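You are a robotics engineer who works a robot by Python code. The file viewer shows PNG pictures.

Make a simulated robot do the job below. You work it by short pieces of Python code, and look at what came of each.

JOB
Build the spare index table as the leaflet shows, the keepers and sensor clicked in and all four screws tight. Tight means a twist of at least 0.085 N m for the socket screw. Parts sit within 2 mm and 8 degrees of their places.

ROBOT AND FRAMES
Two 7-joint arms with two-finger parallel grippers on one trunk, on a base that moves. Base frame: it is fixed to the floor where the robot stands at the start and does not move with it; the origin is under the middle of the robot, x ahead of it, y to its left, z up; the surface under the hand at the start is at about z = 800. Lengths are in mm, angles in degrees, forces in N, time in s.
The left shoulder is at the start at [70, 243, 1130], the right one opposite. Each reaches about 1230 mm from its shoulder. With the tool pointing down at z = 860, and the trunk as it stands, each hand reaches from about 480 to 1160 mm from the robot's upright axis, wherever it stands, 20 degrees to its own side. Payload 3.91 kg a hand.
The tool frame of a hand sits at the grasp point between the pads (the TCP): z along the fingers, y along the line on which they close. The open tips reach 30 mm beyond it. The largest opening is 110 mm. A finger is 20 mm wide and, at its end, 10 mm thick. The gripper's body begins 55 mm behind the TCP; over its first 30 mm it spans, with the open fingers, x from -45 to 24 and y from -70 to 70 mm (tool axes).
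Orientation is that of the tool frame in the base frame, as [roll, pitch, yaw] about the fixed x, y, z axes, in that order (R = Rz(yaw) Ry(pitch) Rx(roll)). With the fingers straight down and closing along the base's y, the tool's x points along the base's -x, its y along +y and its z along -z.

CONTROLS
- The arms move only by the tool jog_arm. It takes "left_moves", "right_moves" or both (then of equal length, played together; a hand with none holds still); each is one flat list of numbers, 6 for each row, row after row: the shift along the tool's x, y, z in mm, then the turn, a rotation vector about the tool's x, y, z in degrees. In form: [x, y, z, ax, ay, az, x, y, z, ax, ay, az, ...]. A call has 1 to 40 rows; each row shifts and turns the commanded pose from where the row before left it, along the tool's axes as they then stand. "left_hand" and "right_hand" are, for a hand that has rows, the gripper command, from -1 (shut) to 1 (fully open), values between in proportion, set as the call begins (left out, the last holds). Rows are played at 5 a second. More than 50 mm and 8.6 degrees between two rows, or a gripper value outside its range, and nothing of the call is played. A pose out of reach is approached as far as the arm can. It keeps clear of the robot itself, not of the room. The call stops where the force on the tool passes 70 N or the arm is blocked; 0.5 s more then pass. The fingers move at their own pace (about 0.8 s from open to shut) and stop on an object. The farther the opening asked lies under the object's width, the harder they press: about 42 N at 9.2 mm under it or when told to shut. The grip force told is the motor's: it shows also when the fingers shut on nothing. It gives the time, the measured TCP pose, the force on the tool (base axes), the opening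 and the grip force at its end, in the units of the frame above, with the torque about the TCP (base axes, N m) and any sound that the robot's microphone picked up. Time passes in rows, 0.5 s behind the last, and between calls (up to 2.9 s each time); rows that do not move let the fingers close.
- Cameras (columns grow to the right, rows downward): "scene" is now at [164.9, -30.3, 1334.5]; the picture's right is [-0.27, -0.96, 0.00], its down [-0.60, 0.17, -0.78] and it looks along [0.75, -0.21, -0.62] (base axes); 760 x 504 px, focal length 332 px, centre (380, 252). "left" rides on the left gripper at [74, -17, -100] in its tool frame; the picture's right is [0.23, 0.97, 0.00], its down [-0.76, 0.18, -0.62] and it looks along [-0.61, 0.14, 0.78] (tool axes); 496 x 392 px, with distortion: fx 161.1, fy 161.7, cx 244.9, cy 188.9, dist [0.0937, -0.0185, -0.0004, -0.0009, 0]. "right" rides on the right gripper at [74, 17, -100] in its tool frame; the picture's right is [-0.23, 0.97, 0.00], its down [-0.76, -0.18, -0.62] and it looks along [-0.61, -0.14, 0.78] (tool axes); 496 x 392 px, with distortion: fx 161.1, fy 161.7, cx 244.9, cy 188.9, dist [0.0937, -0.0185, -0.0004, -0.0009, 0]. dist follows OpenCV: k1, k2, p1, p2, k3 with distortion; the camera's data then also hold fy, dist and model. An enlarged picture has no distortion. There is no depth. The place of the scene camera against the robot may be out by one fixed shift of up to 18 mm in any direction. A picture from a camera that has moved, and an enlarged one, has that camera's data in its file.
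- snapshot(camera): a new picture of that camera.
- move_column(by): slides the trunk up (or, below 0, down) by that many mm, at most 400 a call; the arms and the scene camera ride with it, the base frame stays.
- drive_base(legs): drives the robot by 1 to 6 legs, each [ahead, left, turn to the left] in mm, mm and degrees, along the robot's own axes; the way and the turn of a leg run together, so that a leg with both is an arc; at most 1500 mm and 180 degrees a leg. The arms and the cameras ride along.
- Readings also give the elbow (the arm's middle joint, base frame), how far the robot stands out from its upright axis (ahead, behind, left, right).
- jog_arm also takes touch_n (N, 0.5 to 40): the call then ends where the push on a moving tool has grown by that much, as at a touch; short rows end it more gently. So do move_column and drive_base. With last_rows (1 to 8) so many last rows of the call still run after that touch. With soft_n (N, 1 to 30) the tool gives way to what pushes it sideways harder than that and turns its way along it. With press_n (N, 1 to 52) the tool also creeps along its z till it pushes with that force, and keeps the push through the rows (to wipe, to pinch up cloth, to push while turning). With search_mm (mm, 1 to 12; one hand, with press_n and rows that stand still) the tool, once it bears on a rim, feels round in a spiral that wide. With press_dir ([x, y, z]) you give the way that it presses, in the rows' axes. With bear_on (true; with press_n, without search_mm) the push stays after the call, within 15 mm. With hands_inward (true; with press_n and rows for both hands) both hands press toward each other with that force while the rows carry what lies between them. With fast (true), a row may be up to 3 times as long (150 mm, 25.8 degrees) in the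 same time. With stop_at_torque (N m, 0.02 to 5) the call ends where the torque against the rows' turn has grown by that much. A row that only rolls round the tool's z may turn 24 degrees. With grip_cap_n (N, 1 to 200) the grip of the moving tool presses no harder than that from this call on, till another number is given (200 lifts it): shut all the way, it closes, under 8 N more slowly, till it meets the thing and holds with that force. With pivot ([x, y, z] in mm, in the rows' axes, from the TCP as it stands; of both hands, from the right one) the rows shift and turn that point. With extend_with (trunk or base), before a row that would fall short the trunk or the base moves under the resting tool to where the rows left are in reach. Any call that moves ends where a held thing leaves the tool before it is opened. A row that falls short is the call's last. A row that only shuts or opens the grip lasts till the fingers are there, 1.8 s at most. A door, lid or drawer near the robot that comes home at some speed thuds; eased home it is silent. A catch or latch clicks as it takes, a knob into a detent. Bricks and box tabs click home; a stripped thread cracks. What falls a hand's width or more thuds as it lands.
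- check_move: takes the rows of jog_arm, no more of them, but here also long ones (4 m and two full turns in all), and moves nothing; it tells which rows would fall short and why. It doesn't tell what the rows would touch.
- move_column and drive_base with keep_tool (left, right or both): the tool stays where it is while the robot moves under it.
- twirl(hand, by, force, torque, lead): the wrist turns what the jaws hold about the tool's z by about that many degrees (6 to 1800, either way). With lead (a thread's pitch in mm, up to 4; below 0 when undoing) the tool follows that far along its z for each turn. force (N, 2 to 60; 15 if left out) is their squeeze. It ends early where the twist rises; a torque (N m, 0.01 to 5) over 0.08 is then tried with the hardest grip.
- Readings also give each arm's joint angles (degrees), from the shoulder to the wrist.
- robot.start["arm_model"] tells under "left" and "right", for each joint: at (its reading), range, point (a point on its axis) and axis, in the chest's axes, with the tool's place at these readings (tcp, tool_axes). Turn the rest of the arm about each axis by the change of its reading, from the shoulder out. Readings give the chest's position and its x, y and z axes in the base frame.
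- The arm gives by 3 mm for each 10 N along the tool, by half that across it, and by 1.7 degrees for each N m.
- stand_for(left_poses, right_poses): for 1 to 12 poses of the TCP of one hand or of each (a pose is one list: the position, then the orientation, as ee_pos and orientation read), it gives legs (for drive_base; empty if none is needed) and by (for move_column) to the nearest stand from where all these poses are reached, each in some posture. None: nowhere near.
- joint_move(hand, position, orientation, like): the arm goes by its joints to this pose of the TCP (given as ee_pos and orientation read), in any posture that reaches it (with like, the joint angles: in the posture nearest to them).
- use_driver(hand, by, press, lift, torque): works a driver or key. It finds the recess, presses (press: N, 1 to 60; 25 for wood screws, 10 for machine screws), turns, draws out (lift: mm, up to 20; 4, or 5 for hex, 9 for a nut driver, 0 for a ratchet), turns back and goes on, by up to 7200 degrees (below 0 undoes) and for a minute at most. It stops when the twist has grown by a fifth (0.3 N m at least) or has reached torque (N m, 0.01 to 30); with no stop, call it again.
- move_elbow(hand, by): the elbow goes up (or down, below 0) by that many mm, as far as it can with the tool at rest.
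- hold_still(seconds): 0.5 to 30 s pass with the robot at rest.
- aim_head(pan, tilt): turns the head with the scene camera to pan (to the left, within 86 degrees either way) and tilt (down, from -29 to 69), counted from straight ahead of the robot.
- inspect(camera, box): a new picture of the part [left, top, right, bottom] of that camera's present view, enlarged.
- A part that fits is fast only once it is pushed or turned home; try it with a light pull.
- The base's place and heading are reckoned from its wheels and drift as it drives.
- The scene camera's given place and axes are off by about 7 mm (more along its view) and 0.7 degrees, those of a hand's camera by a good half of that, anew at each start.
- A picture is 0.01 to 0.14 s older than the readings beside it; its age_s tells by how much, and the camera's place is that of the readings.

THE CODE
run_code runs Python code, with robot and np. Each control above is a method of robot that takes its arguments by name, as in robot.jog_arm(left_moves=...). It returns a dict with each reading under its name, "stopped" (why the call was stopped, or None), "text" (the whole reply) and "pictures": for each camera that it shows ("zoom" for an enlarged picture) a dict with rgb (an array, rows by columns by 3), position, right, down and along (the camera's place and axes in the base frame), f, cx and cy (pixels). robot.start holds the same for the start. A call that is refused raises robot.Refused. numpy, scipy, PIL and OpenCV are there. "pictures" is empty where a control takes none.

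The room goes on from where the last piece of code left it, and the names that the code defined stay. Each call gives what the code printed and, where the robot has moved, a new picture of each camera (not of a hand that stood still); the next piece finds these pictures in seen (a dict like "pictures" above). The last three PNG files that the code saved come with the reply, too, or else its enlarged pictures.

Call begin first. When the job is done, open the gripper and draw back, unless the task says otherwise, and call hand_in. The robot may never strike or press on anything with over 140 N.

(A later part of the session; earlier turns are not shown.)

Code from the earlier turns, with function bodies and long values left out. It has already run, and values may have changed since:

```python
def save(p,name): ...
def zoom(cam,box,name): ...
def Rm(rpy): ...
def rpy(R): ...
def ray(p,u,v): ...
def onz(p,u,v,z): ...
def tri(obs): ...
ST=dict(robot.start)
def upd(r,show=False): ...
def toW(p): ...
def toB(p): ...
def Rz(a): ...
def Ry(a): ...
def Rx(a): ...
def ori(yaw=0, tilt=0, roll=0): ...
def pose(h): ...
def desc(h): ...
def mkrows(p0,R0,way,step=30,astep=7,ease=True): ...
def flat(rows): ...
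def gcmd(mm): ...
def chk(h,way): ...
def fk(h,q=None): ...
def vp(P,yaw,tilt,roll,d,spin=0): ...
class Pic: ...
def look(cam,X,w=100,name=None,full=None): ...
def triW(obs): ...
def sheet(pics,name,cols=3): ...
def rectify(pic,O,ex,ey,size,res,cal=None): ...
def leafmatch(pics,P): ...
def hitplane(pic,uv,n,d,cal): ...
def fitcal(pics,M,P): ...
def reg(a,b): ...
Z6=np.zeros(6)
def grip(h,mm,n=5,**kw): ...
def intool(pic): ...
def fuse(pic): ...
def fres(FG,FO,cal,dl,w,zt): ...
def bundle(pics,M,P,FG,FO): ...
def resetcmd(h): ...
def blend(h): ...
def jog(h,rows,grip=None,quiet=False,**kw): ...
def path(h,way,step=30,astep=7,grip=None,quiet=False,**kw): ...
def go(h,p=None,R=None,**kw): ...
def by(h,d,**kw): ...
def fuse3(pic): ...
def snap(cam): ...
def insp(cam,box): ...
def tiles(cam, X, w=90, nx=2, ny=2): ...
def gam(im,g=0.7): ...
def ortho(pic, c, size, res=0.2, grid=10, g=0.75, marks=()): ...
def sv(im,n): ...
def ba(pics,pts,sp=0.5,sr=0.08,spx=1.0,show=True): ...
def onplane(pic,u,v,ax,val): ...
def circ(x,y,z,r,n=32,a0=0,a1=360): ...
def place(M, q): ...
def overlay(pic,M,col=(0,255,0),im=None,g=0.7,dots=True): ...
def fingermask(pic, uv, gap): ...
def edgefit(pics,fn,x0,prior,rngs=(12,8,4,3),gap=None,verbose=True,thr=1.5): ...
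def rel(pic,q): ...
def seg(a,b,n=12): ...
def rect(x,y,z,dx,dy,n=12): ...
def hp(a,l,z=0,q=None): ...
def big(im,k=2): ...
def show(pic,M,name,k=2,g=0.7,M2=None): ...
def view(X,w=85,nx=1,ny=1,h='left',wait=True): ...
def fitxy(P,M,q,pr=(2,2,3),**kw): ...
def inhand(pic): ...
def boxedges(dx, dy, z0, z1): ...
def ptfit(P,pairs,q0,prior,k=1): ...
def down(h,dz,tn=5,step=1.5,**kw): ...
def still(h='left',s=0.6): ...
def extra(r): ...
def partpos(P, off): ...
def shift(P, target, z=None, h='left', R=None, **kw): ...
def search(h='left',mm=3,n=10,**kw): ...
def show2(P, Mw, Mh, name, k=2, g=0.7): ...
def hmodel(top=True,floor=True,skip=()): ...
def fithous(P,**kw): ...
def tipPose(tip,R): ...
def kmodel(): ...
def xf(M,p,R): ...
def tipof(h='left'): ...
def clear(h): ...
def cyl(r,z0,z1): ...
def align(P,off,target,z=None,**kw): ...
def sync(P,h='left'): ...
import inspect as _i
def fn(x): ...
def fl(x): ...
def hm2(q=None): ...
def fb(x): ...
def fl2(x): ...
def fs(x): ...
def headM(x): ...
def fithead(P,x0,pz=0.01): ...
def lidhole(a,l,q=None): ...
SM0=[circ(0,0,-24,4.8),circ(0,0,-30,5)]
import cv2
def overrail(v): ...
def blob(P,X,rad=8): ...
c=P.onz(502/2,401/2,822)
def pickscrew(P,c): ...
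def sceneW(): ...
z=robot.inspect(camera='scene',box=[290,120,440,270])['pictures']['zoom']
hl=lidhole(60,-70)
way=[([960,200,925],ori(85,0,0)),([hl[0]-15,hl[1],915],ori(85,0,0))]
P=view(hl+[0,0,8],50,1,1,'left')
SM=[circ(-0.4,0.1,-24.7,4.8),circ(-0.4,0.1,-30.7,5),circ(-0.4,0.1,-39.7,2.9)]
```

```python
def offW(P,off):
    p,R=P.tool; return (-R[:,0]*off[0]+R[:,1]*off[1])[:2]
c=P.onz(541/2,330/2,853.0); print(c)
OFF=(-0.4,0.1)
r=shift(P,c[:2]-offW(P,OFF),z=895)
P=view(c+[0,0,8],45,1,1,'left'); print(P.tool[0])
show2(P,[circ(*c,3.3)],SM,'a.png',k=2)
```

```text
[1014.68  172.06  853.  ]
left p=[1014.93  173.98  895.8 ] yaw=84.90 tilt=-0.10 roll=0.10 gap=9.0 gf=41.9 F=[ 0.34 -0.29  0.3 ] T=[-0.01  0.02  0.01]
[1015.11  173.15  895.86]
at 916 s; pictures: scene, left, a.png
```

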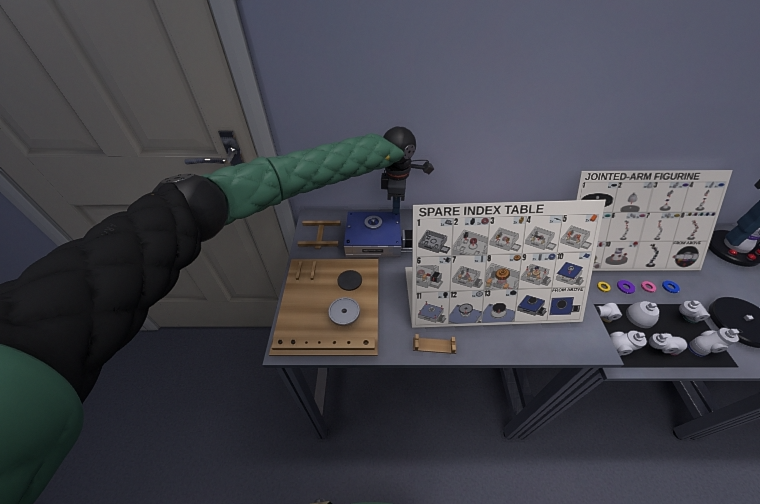

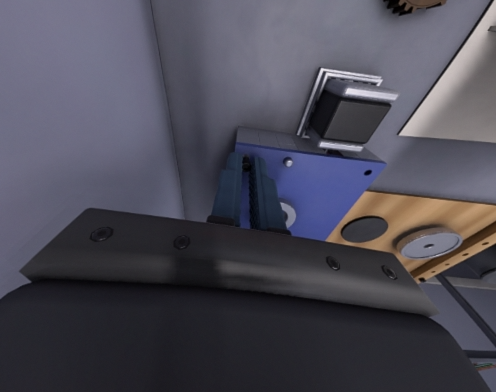

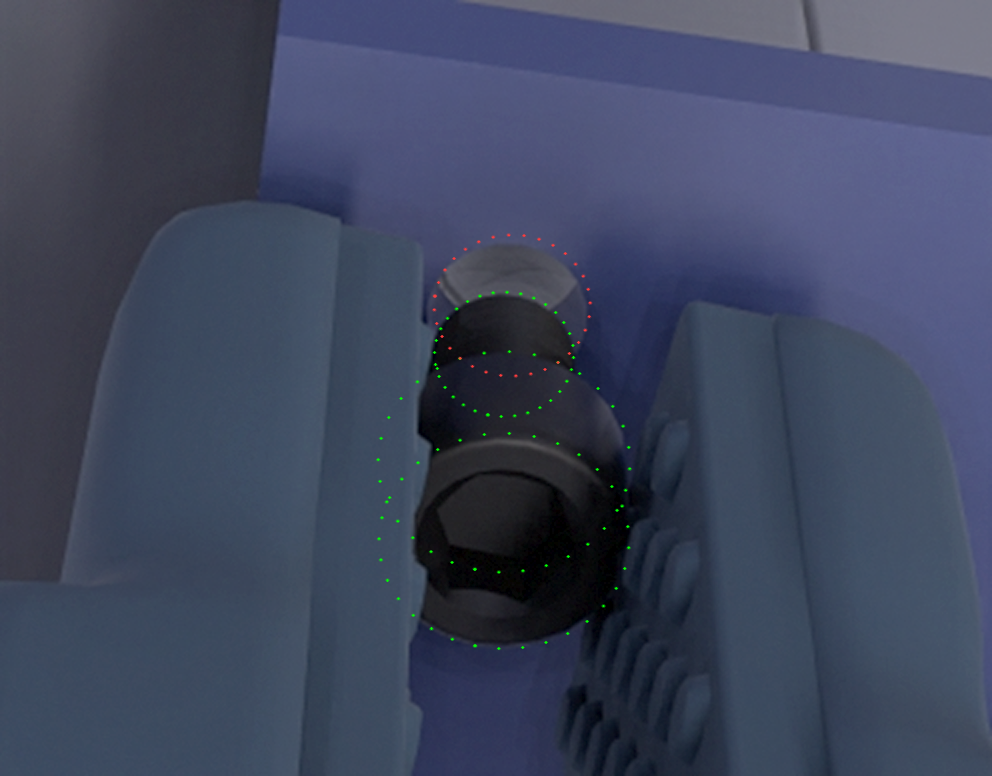

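```python
r=by('left',[-0.1,-0.4,-1])
r=down('left',10,tn=4,step=0.8)
P=view(c+[0,0,8],45,1,1,'left'); print(P.tool[0])
show2(P,[circ(*c,3.3)],SM,'a.png',k=2)
```

```text
left p=[1015.57  171.53  895.6 ] yaw=84.90 tilt=-0.10 roll=0.10 gap=9.0 gf=41.9 F=[-0.42  0.47  0.6 ] T=[0.02 0.03 0.03]
  >> stopped in row 9 (left hand): the force on the tool changed by as much as was asked; the commanded pose now lies on the row's line, as far along as the tool got | 
left p=[1015.41  172.88  887.8 ] yaw=84.90 tilt=-0.00 roll=0.10 gap=8.7 gf=41.8 F=[-1.51  0.21 -1.  ] T=[ 0.04 -0.05 -0.07]
[1014.7   172.18  888.36]
at 919 s; pictures: scene, left, a.png
```

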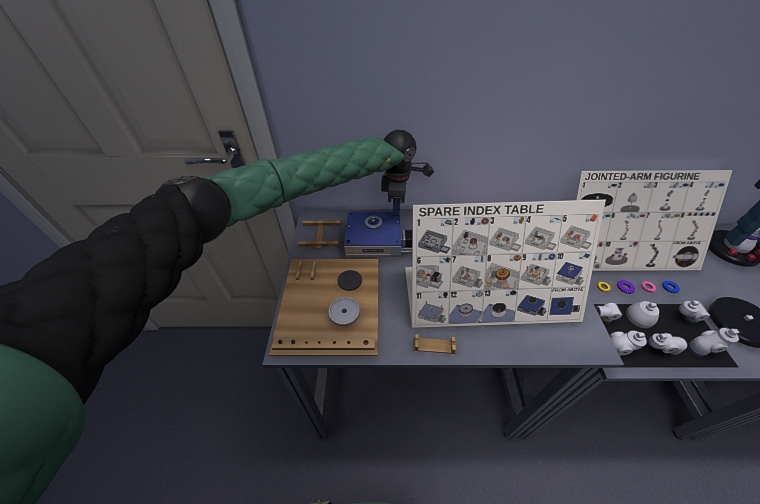

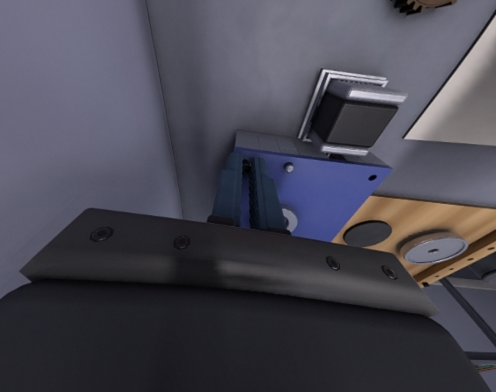

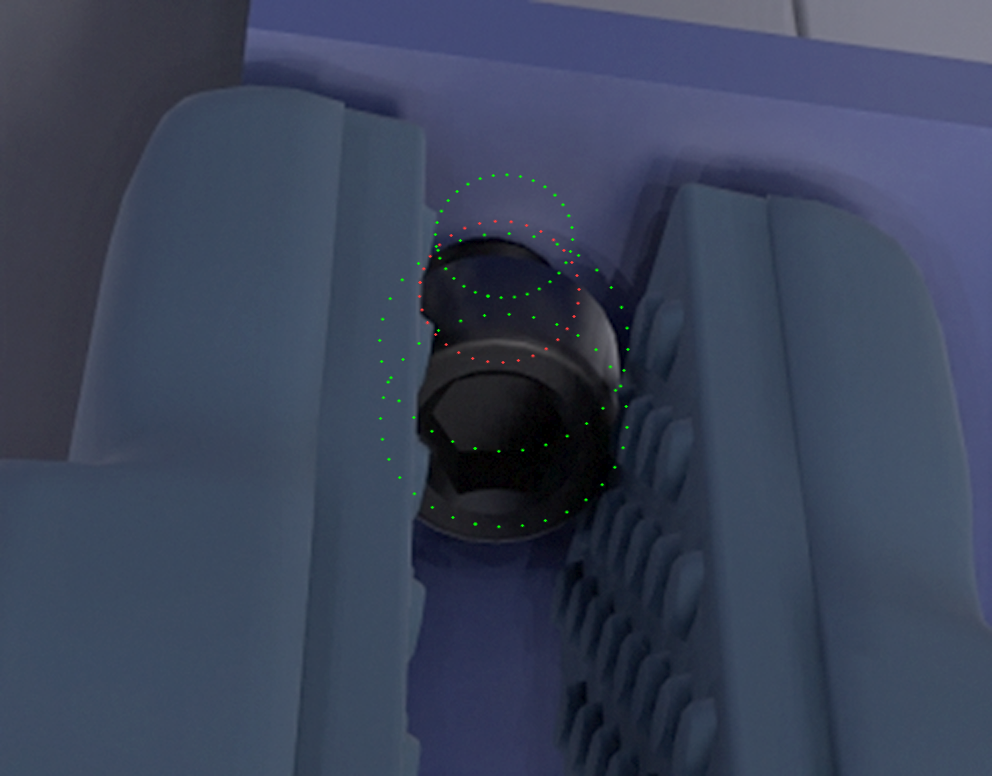

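```python
r=jog('left',[Z6]*2+[[0,0,0,0,0,14.4]]*8+[Z6]*2,None,press_n=4)
r=jog('left',[Z6]*3,gcmd(18))
resetcmd('left')
P0=view(c+[0,0,8],45,1,1,'left'); print(P0.tool[0])
r=jog('left',[[0,0,0,0,0,-23.04]]*5)
P1=view(c+[0,0,8],45,1,1,'left'); print(P1.tool[0])
for p_,n_ in ((P0,'a'),(P1,'b')): show2(p_,[circ(c[0],c[1],863.5,4.8)],SM0,n_+'.png',k=2,g=0.5)
```

```text
left p=[1015.33  173.06  887.5 ] yaw=-29.90 tilt=-0.00 roll=-0.20 gap=8.6 gf=42.2 F=[-1.95 -0.53  3.9 ] T=[-0.03  0.02 -0.01]
left p=[1015.56  173.05  887.9 ] yaw=-29.90 tilt=-0.10 roll=-0.10 gap=18.5 gf=0.0 F=[ 0.21 -0.23  0.2 ] T=[ 0.02 -0.    0.  ]
[1015.02  172.34  887.98]
left p=[1014.76  170.63  886.  ] yaw=85.10 tilt=-0.10 roll=-0.10 gap=18.5 gf=0.2 F=[-0.57  0.3   0.3 ] T=[ 0.02 -0.    0.01]
[1014.82  170.75  886.04]
at 926 s; pictures: scene, left, a.png, b.png
```

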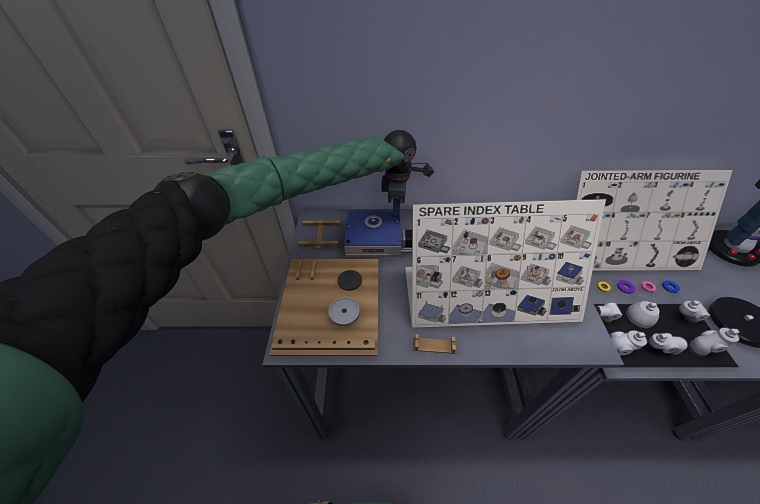

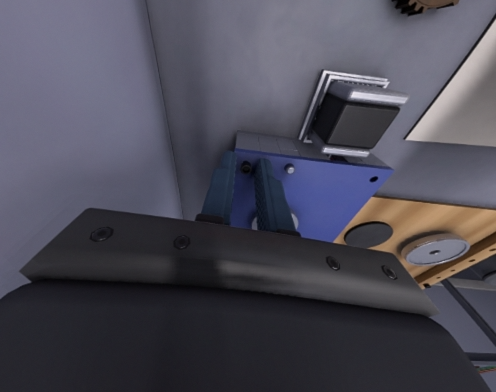

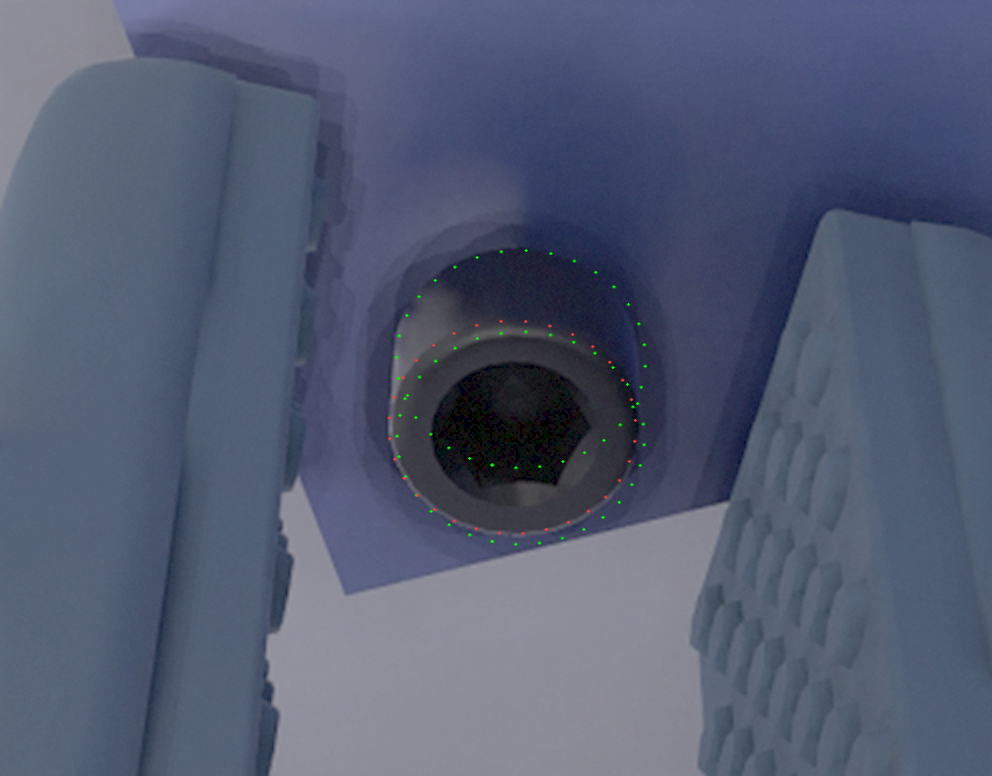

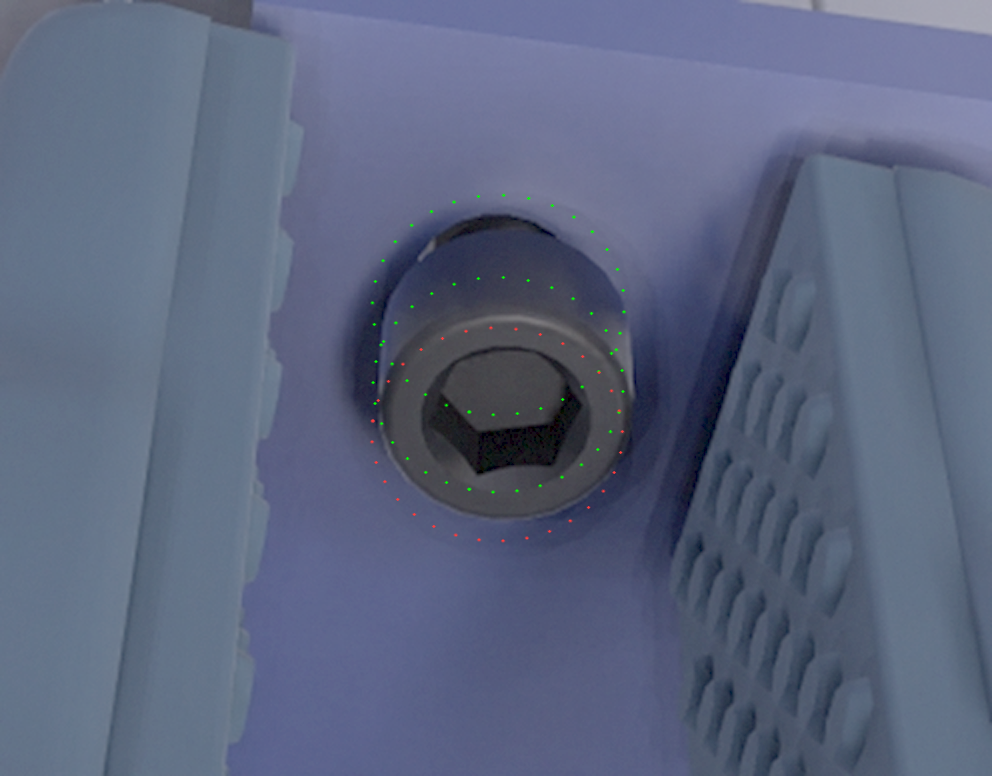

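```python
X,_=triW([(P0,513/2,432/2),(P1,506/2,417/2)]); print(X)
r=shift(P1,X[:2],z=887.7)
def yawnow():
    p,R=pose('left'); return np.degrees(np.arctan2(-R[1,0],-R[0,0]))
def strokes(n,y0=85,span=115,cap=20,tq=0.08,lead=1.0):
    tot=0
    for i in range(n):
        jog('left',[Z6],-1,quiet=True,grip_cap_n=cap)
        k=int(np.ceil(span/20)); a=span/k
        r=jog('left',[[0,0,lead*a/360,0,0,a]]*k,None,quiet=True,stop_at_torque=tq)
        d=(y0-yawnow()+90)%360-90; tot+=d
        print(i,'turn %.0f'%d,desc('left')[5:],'STOP' if r['stopped'] else '')
        st=r['stopped']
        jog('left',[Z6],gcmd(17),quiet=True)
        d=(y0-yawnow()+90)%360-90
        k=max(1,int(np.ceil(abs(d)/23.5)))
        jog('left',[[0,0,0,0,0,-d/k]]*k,None,quiet=True)
        if st: print(st); break
    resetcmd('left')
    print('total',tot); return tot
t=strokes(4)
P=view(c+[0,0,8],45,1,1,'left'); print(P.tool[0])
show2(P,[circ(X[0],X[1],X[2]-t/360,4.8)],SM0,'a.png',k=2,g=0.5)
```

```text
[1014.69  171.76  863.1 ]
left p=[1013.9   172.11  887.1 ] yaw=84.80 tilt=-0.00 roll=-0.10 gap=18.5 gf=0.0 F=[ 0.83 -0.4  -0.6 ] T=[0.01 0.05 0.01]
0 turn 115 p=[1014.99  171.6   887.3 ] yaw=-30.20 tilt=0.20 roll=-0.20 gap=8.6 gf=17.8 F=[ 3.69 -3.19  1.7 ] T=[-0.1  -0.09  0.02] 
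1 turn 115 p=[1015.4   171.67  885.8 ] yaw=-29.90 tilt=0.30 roll=-0.20 gap=8.6 gf=25.2 F=[ 2.79 -2.38  0.3 ] T=[-0.1  -0.03  0.01] 
2 turn 115 p=[1013.94  172.02  884.8 ] yaw=-29.80 tilt=0.60 roll=-0.30 gap=8.5 gf=22.9 F=[ 3.27 -3.48  0.5 ] T=[-0.07 -0.05  0.  ] 
3 turn 115 p=[1014.57  172.07  884.4 ] yaw=-30.20 tilt=0.30 roll=0.00 gap=8.5 gf=23.3 F=[ 4.1  -5.63  2.1 ] T=[-0.14 -0.15  0.  ] 
total 460.1
[1014.47  172.75  884.2 ]
at 948 s; pictures: scene, a.png
```

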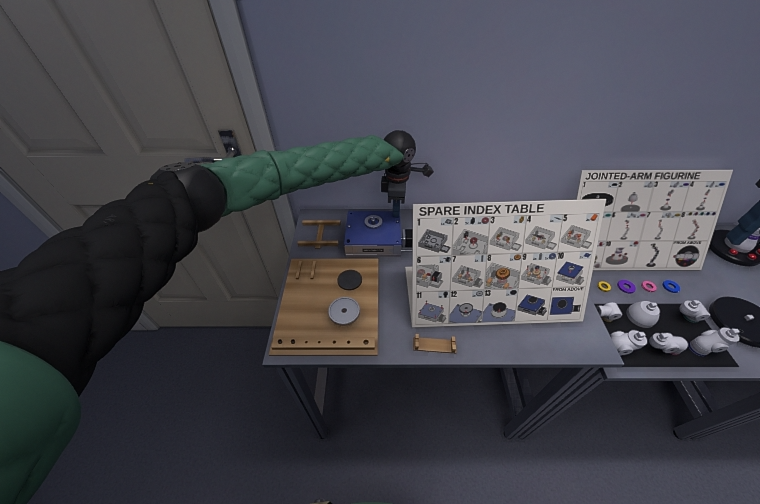

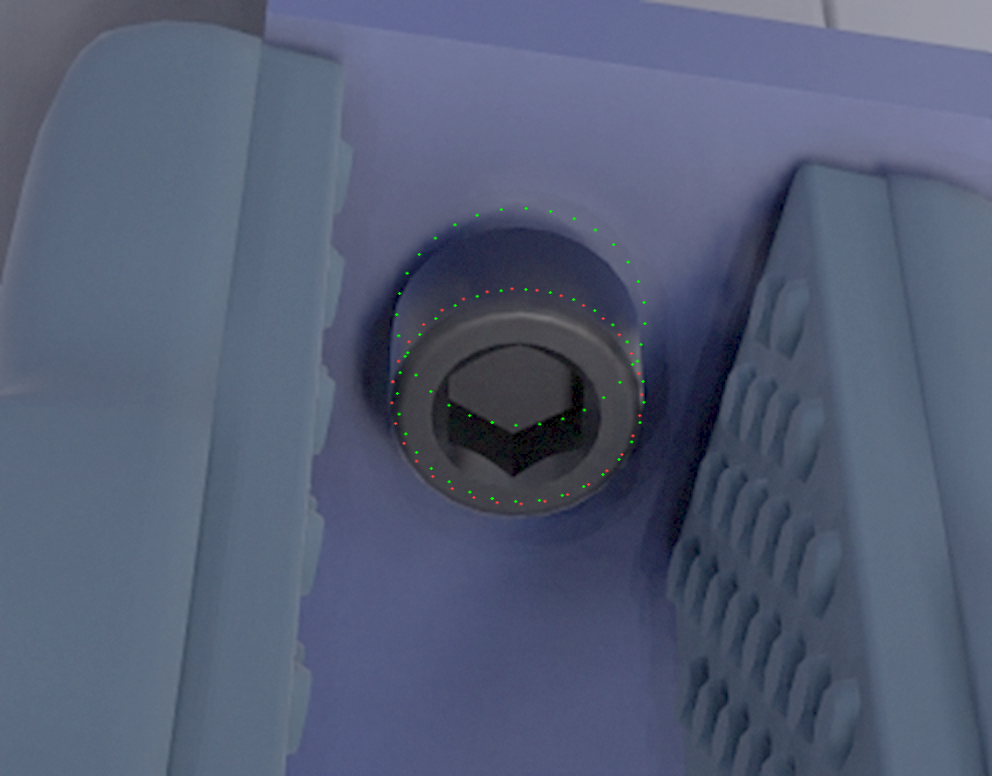

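```python
def strokes(n,y0=85,span=115,cap=20,tq=0.08,tgt=None,per=20):
    tot=0; st=None
    for i in range(n):
        jog('left',[Z6],-1,quiet=True,grip_cap_n=cap)
        k=int(np.ceil(span/per)); a=span/k
        r=jog('left',[[0,0,0,0,0,a]]*k,None,quiet=True,stop_at_torque=tq)
        d=(y0-yawnow()+90)%360-90; tot+=d
        print(i,'turn %.0f'%d,desc('left')[5:],'STOP' if r['stopped'] else '')
        st=r['stopped']
        jog('left',[Z6],gcmd(17),quiet=True)
        d=(y0-yawnow()+90)%360-90
        k=max(1,int(np.ceil(abs(d)/23.5)))
        jog('left',[[0,0,0,0,0,-d/k]]*k,None,quiet=True)
        if tgt is not None:
            p,R=pose('left'); e=np.array(tgt)-p
            e=np.where(np.abs(e)>0.5,0.7*e,0)
            # level the tool too
            from scipy.spatial.transform import Rotation as Ro
            w=Ro.from_matrix(R.T@ori(y0,0,0)).as_rotvec(degrees=True); w=np.where(np.abs(w)>0.25,0.7*w,0)
            if np.any(e) or np.any(w): jog('left',[list(R.T@e)+list(w)],None,quiet=True)
        if st: print(st); break
    resetcmd('left')
    print('total',tot); return tot,st
r=by('left',[0.2,-0.5,0.8])
t2,st=strokes(10,tgt=[1014.7,171.9,884.7])
P=view(c+[0,0,8],45,1,1,'left'); print(P.tool[0])
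show2(P,[circ(X[0],X[1],859.2,4.8)],SM0,'a.png',k=2,g=0.5)
```

```text
left p=[1014.81  173.27  884.2 ] yaw=85.60 tilt=-0.10 roll=0.20 gap=16.6 gf=0.1 F=[ 0.45 -0.02 -0.6 ] T=[ 0.01  0.02 -0.02]
0 turn 115 p=[1014.35  173.07  884.9 ] yaw=-29.70 tilt=0.20 roll=-0.40 gap=8.4 gf=24.7 F=[-1.19 -1.28 -0.4 ] T=[-0.07 -0.01 -0.01] 
1 turn 115 p=[1014.93  172.23  883.1 ] yaw=-29.60 tilt=-0.10 roll=0.10 gap=8.7 gf=24.5 F=[-4.49  3.28  0.7 ] T=[ 0.03  0.19 -0.01] 
2 turn 116 p=[1014.64  173.41  884.7 ] yaw=-30.70 tilt=-0.10 roll=0.20 gap=8.8 gf=24.3 F=[-4.8   3.25  0.2 ] T=[0.09 0.15 0.01] 
3 turn 115 p=[1014.18  173.21  883.  ] yaw=-30.40 tilt=0.20 roll=0.00 gap=8.8 gf=24.6 F=[-0.98  2.74  0.6 ] T=[0.07 0.07 0.02] 
4 turn 115 p=[1014.53  172.16  883.7 ] yaw=-30.20 tilt=-0.10 roll=0.10 gap=9.1 gf=22.6 F=[-6.11  3.99 -0.1 ] T=[ 0.12  0.14 -0.02] 
5 turn 115 p=[1013.77  173.14  884.1 ] yaw=-30.20 tilt=-0.10 roll=0.00 gap=9.0 gf=24.8 F=[-0.63 -0.06 -0.1 ] T=[-0.05  0.03  0.04] 
6 turn 115 p=[1014.45  172.35  883.5 ] yaw=-30.00 tilt=-0.10 roll=0.10 gap=8.7 gf=22.3 F=[-4.75  3.38  0.7 ] T=[0.1  0.11 0.01] 
  >> stopped in row 6 (left hand): the torque grew by the amount asked; the commanded pose is now the measured one | 
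7 turn 90 p=[1014.18  171.47  884.5 ] yaw=-5.30 tilt=-0.10 roll=0.50 gap=8.2 gf=24.0 F=[ 2.48  0.32 -0.7 ] T=[ 0.06 -0.05 -0.03] STOP
stopped in row 6 (left hand): the torque grew by the amount asked; the commanded pose is now the measured one
total 896.0999999999999
[1014.87  170.2   884.88]
at 994 s; pictures: scene, a.png
```

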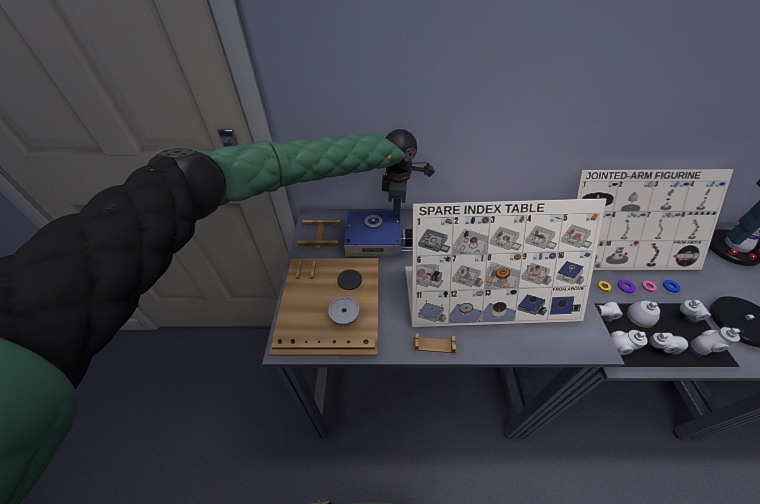

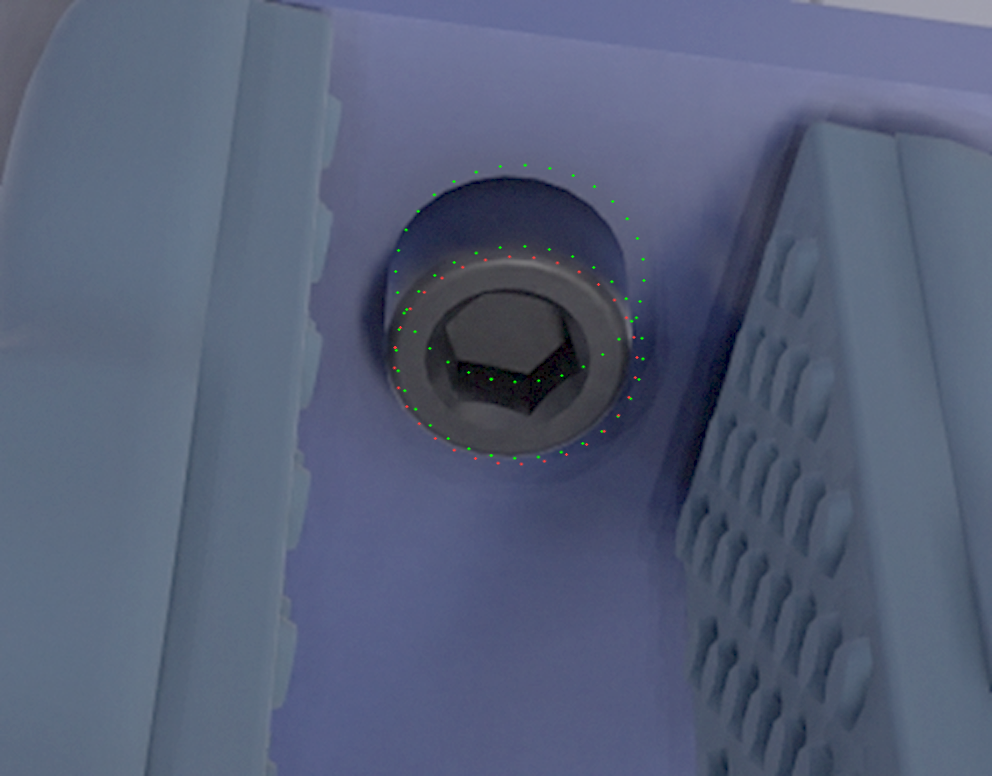

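```python
print([k for k in ST.keys()] if isinstance(ST,dict) else type(ST))
def Tz(n=3):
    v=[]
    for i in range(n):
        r=jog('left',[Z6],None,quiet=True); v.append(r['left_ft_torque'][2])
    return np.mean(v)
def tighten(goal=0.15,step=4,nmax=22):
    t0=Tz(4)
    jog('left',[Z6]*2,-1,quiet=True,grip_cap_n=200)
    jog('left',[Z6]*2,None,quiet=True)
    print('base',round(t0,3),'gripped',round(Tz(2),3),desc('left'))
    y0=yawnow()
    for i in range(nmax):
        r=jog('left',[[0,0,0,0,0,step/2]]*2,None,quiet=True); t1=r['left_ft_torque'][2]
        t=(t1+2*Tz(2))/3-t0
        print('%.0f: %.3f (first %.2f)'%((y0-yawnow()+90)%360-90,t,t1),desc('left').split('gap')[1])
        if t>=goal: break
    return t
r=shift(P,[1014.7,171.4],z=884.2)
t=tighten(nmax=10)
```

```text
['stopped', 'text', 'time_s', 'left_ee_pos', 'left_orientation', 'left_contact_force', 'left_ft_torque', 'left_finger_gap', 'left_grasp_force', 'left_joint angles', 'left_elbow', 'right_ee_pos', 'right_orientation', 'right_contact_force', 'right_ft_torque', 'right_finger_gap', 'right_grasp_force', 'right_joint angles', 'right_elbow', 'trunk travel left (down, up)', 'robot x, y, heading', 'stands out', 'chest position', 'chest axes', 'head pan, tilt', 'pictures', 'arm_model', "left joints allow a turn about the tool's z of", 'left_mean force', 'right_mean force', 'stopped in row 4 (left hand)', 'heard', 'stopped in row 10 (left hand)', 'stopped in row 8 (left hand)', 'stopped in row 9 (left hand)', 'stopped in row 5 (left hand)', 'the left tool went since the first touch', 'stopped in row 2 (left hand)', 'stopped in row 17 (left hand)', 'stopped in row 11 (left hand)', 'stopped in row 12 (left hand)', "right joints allow a turn about the tool's z of", 'stopped in row 12 (right hand)', 'stopped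 in row 16 (left hand)', 'stopped in row 29 (left hand)', 'stopped in row 30 (left hand)', 'stopped in row 6 (left hand)', 'stopped in row 18 (left hand)', 'stopped in row 3 (left hand)', 'fingers rolled', 'strokes']
left p=[1013.82  170.54  885.2 ] yaw=84.90 tilt=0.30 roll=0.30 gap=17.5 gf=0.1 F=[ 0.04 -0.09  0.4 ] T=[ 0.    0.   -0.01]
base 0.0 gripped 0.005 left p=[1013.43  171.68  884.  ] yaw=84.80 tilt=-0.00 roll=0.00 gap=9.1 gf=41.5 F=[ 3.1  -0.61  0.6 ] T=[-0.02 -0.04 -0.01]
4: 0.067 (first 0.13) =9.1 gf=41.7 F=[ 3.41 -0.8   1.6 ] T=[-0.01 -0.07  0.04]
8: 0.060 (first 0.12) =9.1 gf=42.0 F=[-0.7  -0.64 -0.3 ] T=[0.   0.07 0.02]
12: 0.010 (first 0.06) =9.1 gf=42.3 F=[-0.84 -0.58  0.4 ] T=[ 0.02  0.04 -0.03]
16: -0.013 (first -0.01) =9.0 gf=41.6 F=[ 3.17 -0.25 -0.3 ] T=[ 0.05 -0.04 -0.01]
20: -0.033 (first -0.05) =8.4 gf=41.6 F=[ 3.64  0.17 -0.9 ] T=[-0.01 -0.08 -0.04]
24: 0.020 (first 0.05) =8.3 gf=42.2 F=[ 4.01 -1.19  0.1 ] T=[-0.07 -0.11  0.03]
28: 0.023 (first 0.10) =8.2 gf=41.6 F=[ 2.63  0.71 -0.5 ] T=[-0.06 -0.09 -0.03]
32: -0.007 (first 0.07) =8.2 gf=41.7 F=[-0.66  0.26 -0.6 ] T=[ 0.03  0.07 -0.04]
36: 0.073 (first 0.13) =8.2 gf=42.2 F=[-1.  -1.2  0.5] T=[ 0.01 -0.02  0.06]
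40: 0.050 (first 0.11) =8.2 gf=42.2 F=[-0.77  0.76 -0.1 ] T=[-0.01  0.06  0.03]
at 1011 s; pictures: scene, left
```

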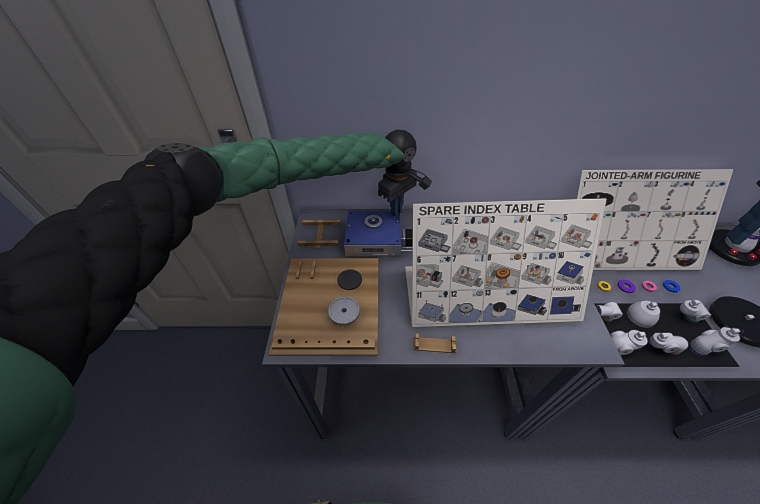

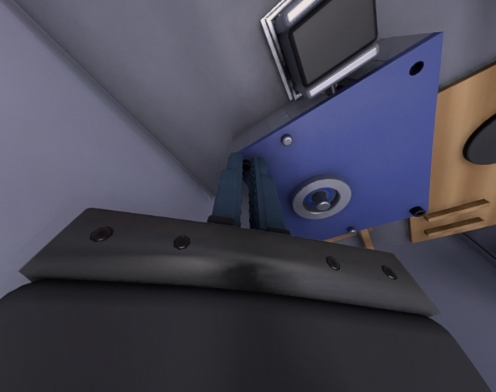

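```python
def release(y0=85):
    jog('left',[Z6],gcmd(17),quiet=True)
    d=(y0-yawnow()+90)%360-90
    k=max(1,int(np.ceil(abs(d)/23.5)))
    jog('left',[[0,0,0,0,0,-d/k]]*k,None,quiet=True); resetcmd('left')
def sock(P,X,zt=859.2):
    return ortho(P,[X[0],X[1],zt],(16,16),0.03,100)
Pprev=P
release()
P=view([X[0],X[1],858],25,1,1,'left'); print(P.tool[0])
a=sock(Pprev,X); b=sock(P,X)
print(type(a))
sheet([np.array(a),np.array(b)],'a.png',2)
```

```text
[1014.63  171.66  884.25]
<class 'numpy.ndarray'>
at 1013 s; pictures: scene, left, a.png
```

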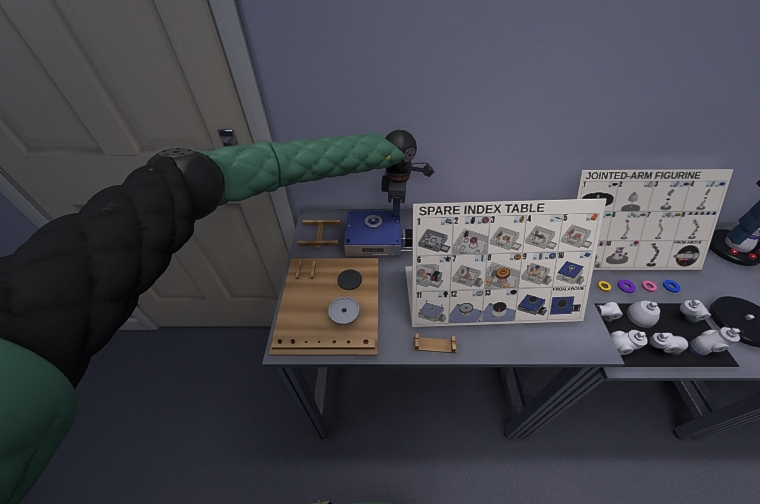

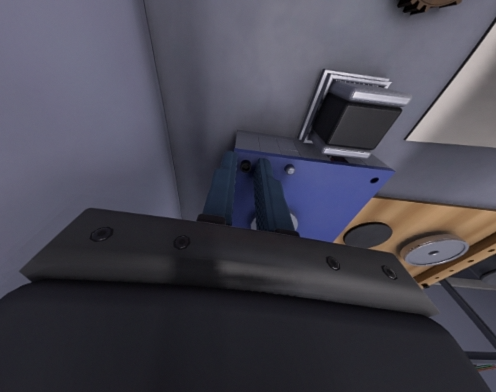

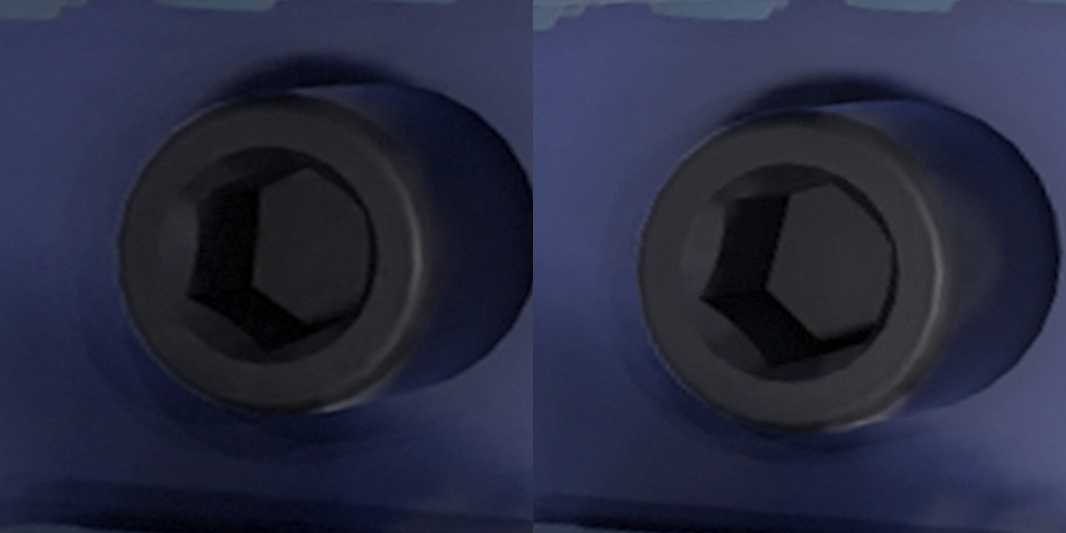

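```python
def hard(tq=0.15,per=3,span=114,y0=85):
    jog('left',[Z6]*2,-1,quiet=True,grip_cap_n=200)
    jog('left',[Z6],None,quiet=True)
    n=min(40,int(span/per))
    r=jog('left',[[0,0,0,0,0,per]]*n,None,quiet=True,stop_at_torque=tq)
    print('tq',tq,'turned %.0f'%((y0-yawnow()+90)%360-90),desc('left')[5:],'|',r['stopped'],r.get('heard'))
    release(y0)
    return r['stopped'] is not None
ims=[sock(P,X)]
for tq in (0.15,0.15,0.2):
    hard(tq)
    P=view([X[0],X[1],858],25,1,1,'left'); print(P.tool[0]); ims.append(sock(P,X))
    e=np.array([1014.6,171.6,884.2])-P.tool[0]
    if np.abs(e).max()>0.6: by('left',e)
sheet([gam(i,0.7)[40:-40,40:-40] for i in ims],'a.png',4)
```

```text
>> stopped in row 26 (left hand): the torque grew by the amount asked; the commanded pose is now the measured one | 
tq 0.15 turned 74 p=[1013.56  171.63  883.8 ] yaw=10.90 tilt=0.30 roll=0.10 gap=8.4 gf=42.0 F=[ 3.02 -0.43  0.1 ] T=[ 0.02 -0.05  0.02] | stopped in row 26 (left hand): the torque grew by the amount asked; the commanded pose is now the measured one None
[1014.6   171.49  885.13]
left p=[1015.17  172.44  884.2 ] yaw=84.90 tilt=0.20 roll=-0.20 gap=17.4 gf=0.1 F=[-0.01 -0.22  0.5 ] T=[-0.01  0.02 -0.04]
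  >> stopped in row 3 (left hand): the torque grew by the amount asked; the commanded pose is now the measured one | 
tq 0.15 turned 4 p=[1015.02  172.27  884.2 ] yaw=81.10 tilt=0.40 roll=-0.10 gap=8.1 gf=41.9 F=[-0.93 -0.62 -0.7 ] T=[ 0.06 -0.03  0.06] | stopped in row 3 (left hand): the torque grew by the amount asked; the commanded pose is now the measured one None
[1014.75  171.48  884.53]
tq 0.2 turned 114 p=[1015.33  172.08  885.  ] yaw=-28.90 tilt=0.10 roll=0.60 gap=8.7 gf=41.9 F=[ 1.92 -0.91  0.1 ] T=[-0.07 -0.09  0.  ] | None None
[1014.49  172.    885.46]
left p=[1014.17  172.23  883.9 ] yaw=84.90 tilt=0.20 roll=-0.30 gap=16.7 gf=0.1 F=[0.22 0.75 1.5 ] T=[ 0.02  0.01 -0.02]
at 1047 s; pictures: scene, a.png
```

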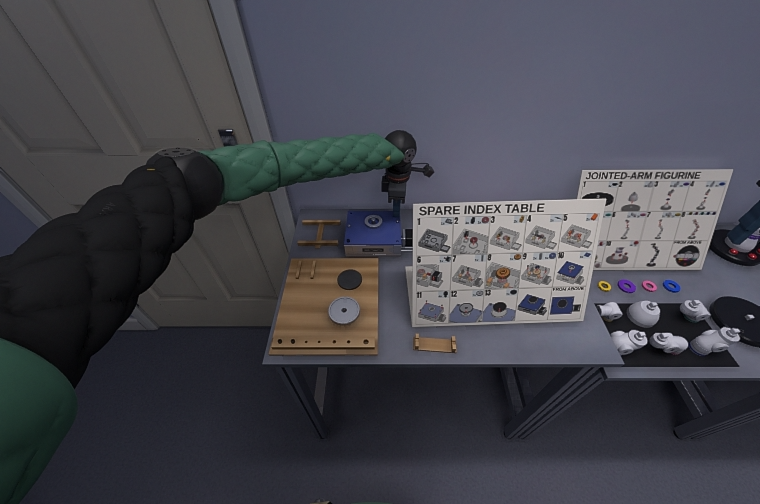

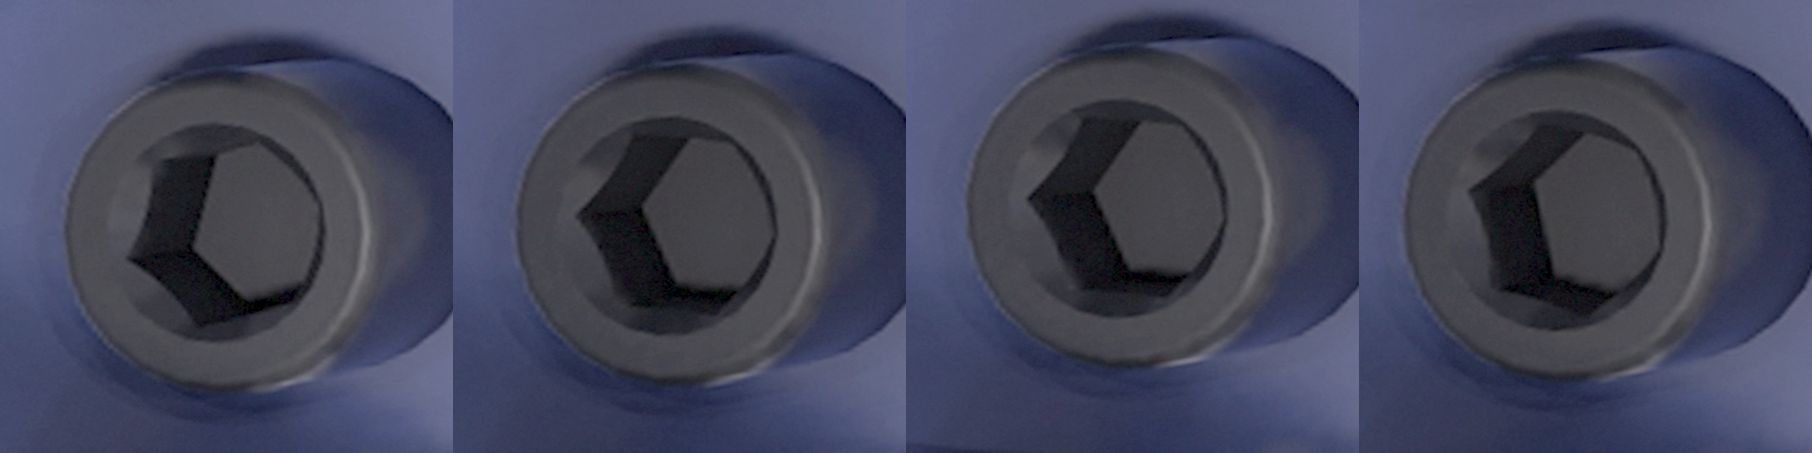

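```python
ims=[sock(P,X)]
for tq in (0.25,0.25,0.17):
    hard(tq)
    P=view([X[0],X[1],858],25,1,1,'left'); print(P.tool[0]); ims.append(sock(P,X))
    e=np.array([1014.6,171.6,884.2])-P.tool[0]
    if np.abs(e).max()>0.6: by('left',e)
sheet([gam(i,0.7)[40:-40,40:-40] for i in ims],'a.png',4)
```

```text
>> stopped in row 8 (left hand): the torque grew by the amount asked; the commanded pose is now the measured one | 
tq 0.25 turned 18 p=[1014.07  171.96  884.  ] yaw=67.00 tilt=0.30 roll=0.00 gap=8.3 gf=41.9 F=[-0.51 -0.33 -0.7 ] T=[ 0.04  0.05 -0.05] | stopped in row 8 (left hand): the torque grew by the amount asked; the commanded pose is now the measured one None
[1012.9   170.41  884.93]
left p=[1014.5   172.48  884.2 ] yaw=84.60 tilt=-0.00 roll=-0.20 gap=17.0 gf=0.6 F=[-0.33 -0.25  1.7 ] T=[-0.02  0.05 -0.01]
  >> stopped in row 36 (left hand): the torque grew by the amount asked; the commanded pose is now the measured one | 
tq 0.25 turned 102 p=[1016.    173.03  883.  ] yaw=-17.40 tilt=0.10 roll=0.10 gap=8.7 gf=41.7 F=[-0.61 -2.34  0.3 ] T=[ 0.08 -0.02  0.05] | stopped in row 36 (left hand): the torque grew by the amount asked; the commanded pose is now the measured one None
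[1015.91  172.76  884.63]
left p=[1013.25  170.08  883.6 ] yaw=84.90 tilt=-0.00 roll=-0.20 gap=16.6 gf=0.1 F=[ 0.21 -0.23 -0.1 ] T=[-0.01  0.02 -0.04]
  >> stopped in row 15 (left hand): the torque grew by the amount asked; the commanded pose is now the measured one | 
tq 0.17 turned 39 p=[1013.51  170.74  883.9 ] yaw=45.50 tilt=0.10 roll=-0.00 gap=8.7 gf=42.4 F=[-0.38 -0.38 -0.2 ] T=[ 0.05  0.03 -0.04] | stopped in row 15 (left hand): the torque grew by the amount asked; the commanded pose is now the measured one None
[1012.75  171.75  884.4 ]
left p=[1015.79  171.52  884.1 ] yaw=84.90 tilt=-0.00 roll=-0.10 gap=17.6 gf=0.1 F=[ 0.89 -0.05  0.6 ] T=[0.03 0.03 0.  ]
at 1079 s; pictures: scene, a.png
```

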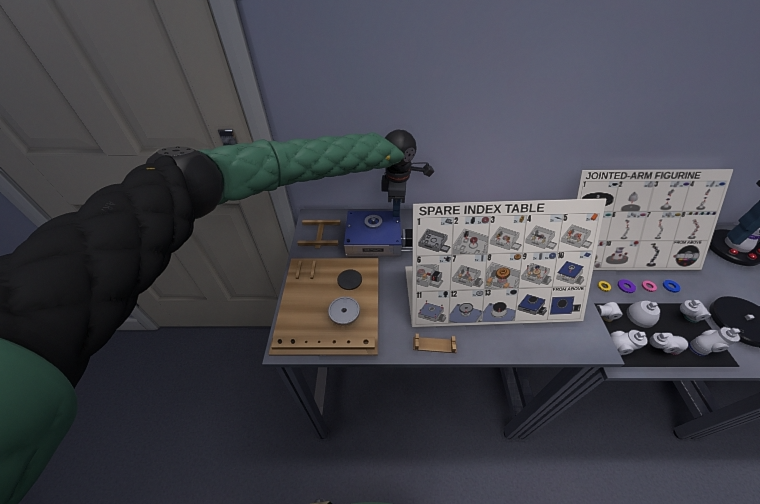

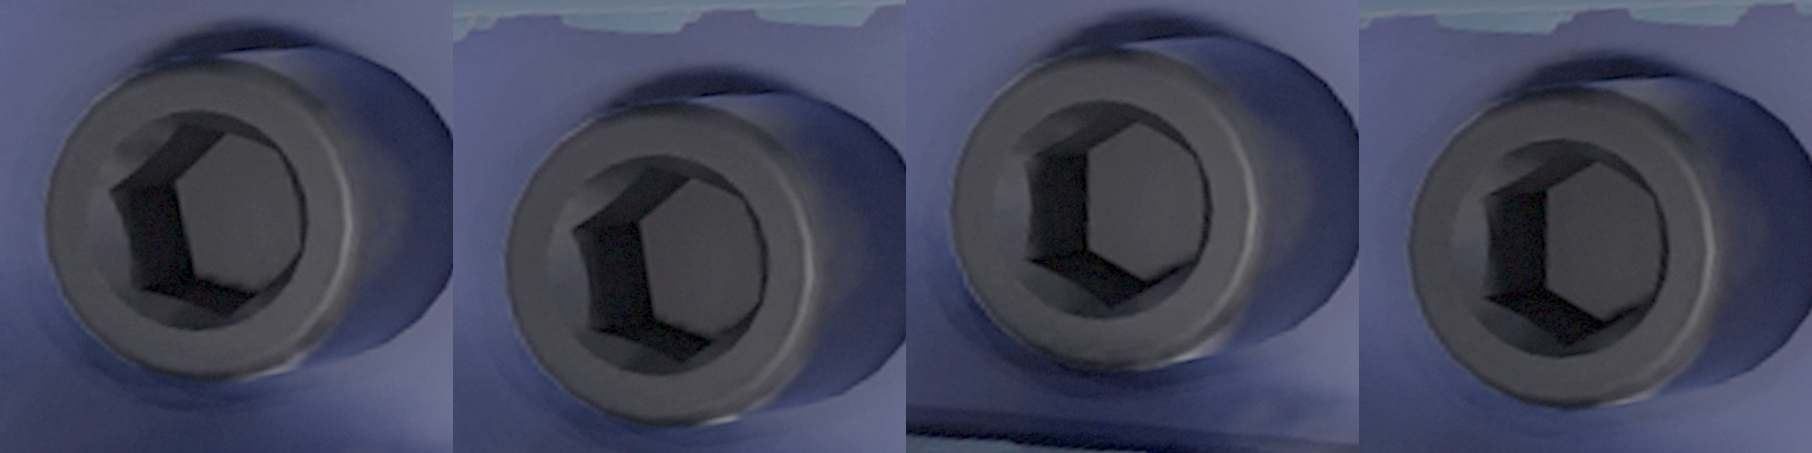

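```python
S2=np.array([1014.6,171.6])
r=by('left',[0,0,35],step=8)
r=path('left',[([930,300,925],ori(90,0,0)),([800,400,925],ori(90,0,0))])
P,c=overrail(421)
P=pickscrew(P,c)
```

```text
left p=[1016.1   171.32  919.1 ] yaw=84.90 tilt=-0.00 roll=-0.10 gap=17.6 gf=0.0 F=[ 0.04 -0.09  0.1 ] T=[-0.02  0.05  0.02]
left p=[798.51 400.59 924.9 ] yaw=90.00 tilt=-0.00 roll=-0.10 gap=17.6 gf=0.1 F=[-0.48  0.34  0.4 ] T=[0.01 0.04 0.01]
left p=[607.34 420.52 864.5 ] yaw=90.00 tilt=0.10 roll=0.00 gap=21.3 gf=0.2 F=[-0.08  0.18 -0.4 ] T=[-0.01 -0.    0.01]
head [608.93 421.09 822.  ] [608.51 420.67 864.97]
left p=[608.72 421.12 853.8 ] yaw=90.00 tilt=0.10 roll=0.00 gap=21.3 gf=0.2 F=[ 0.23  0.21 -0.8 ] T=[-0.02 -0.02 -0.02]
head [608.34 420.86 822.  ] [609.01 420.67 853.59]
left p=[608.5  422.12 849.  ] yaw=90.00 tilt=0.10 roll=0.00 gap=21.3 gf=0.0 F=[ 0.04 -0.09  0.8 ] T=[-0.02 -0.01  0.  ]
head [608.52 421.32 822.  ] [608.37 421.41 849.71]
left p=[608.46 422.21 849.  ] yaw=90.00 tilt=0.10 roll=0.10 gap=8.7 gf=41.7 F=[-0.37 -0.16 -0.2 ] T=[0.02 0.01 0.02]
left p=[607.12 422.28 874.8 ] yaw=90.00 tilt=0.10 roll=0.10 gap=8.7 gf=42.2 F=[-0.01  0.76 -0.3 ] T=[-0.02 -0.03  0.  ]
[607.66 421.71 874.71]
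at 1094 s; pictures: scene, left, a.png, b.png
```

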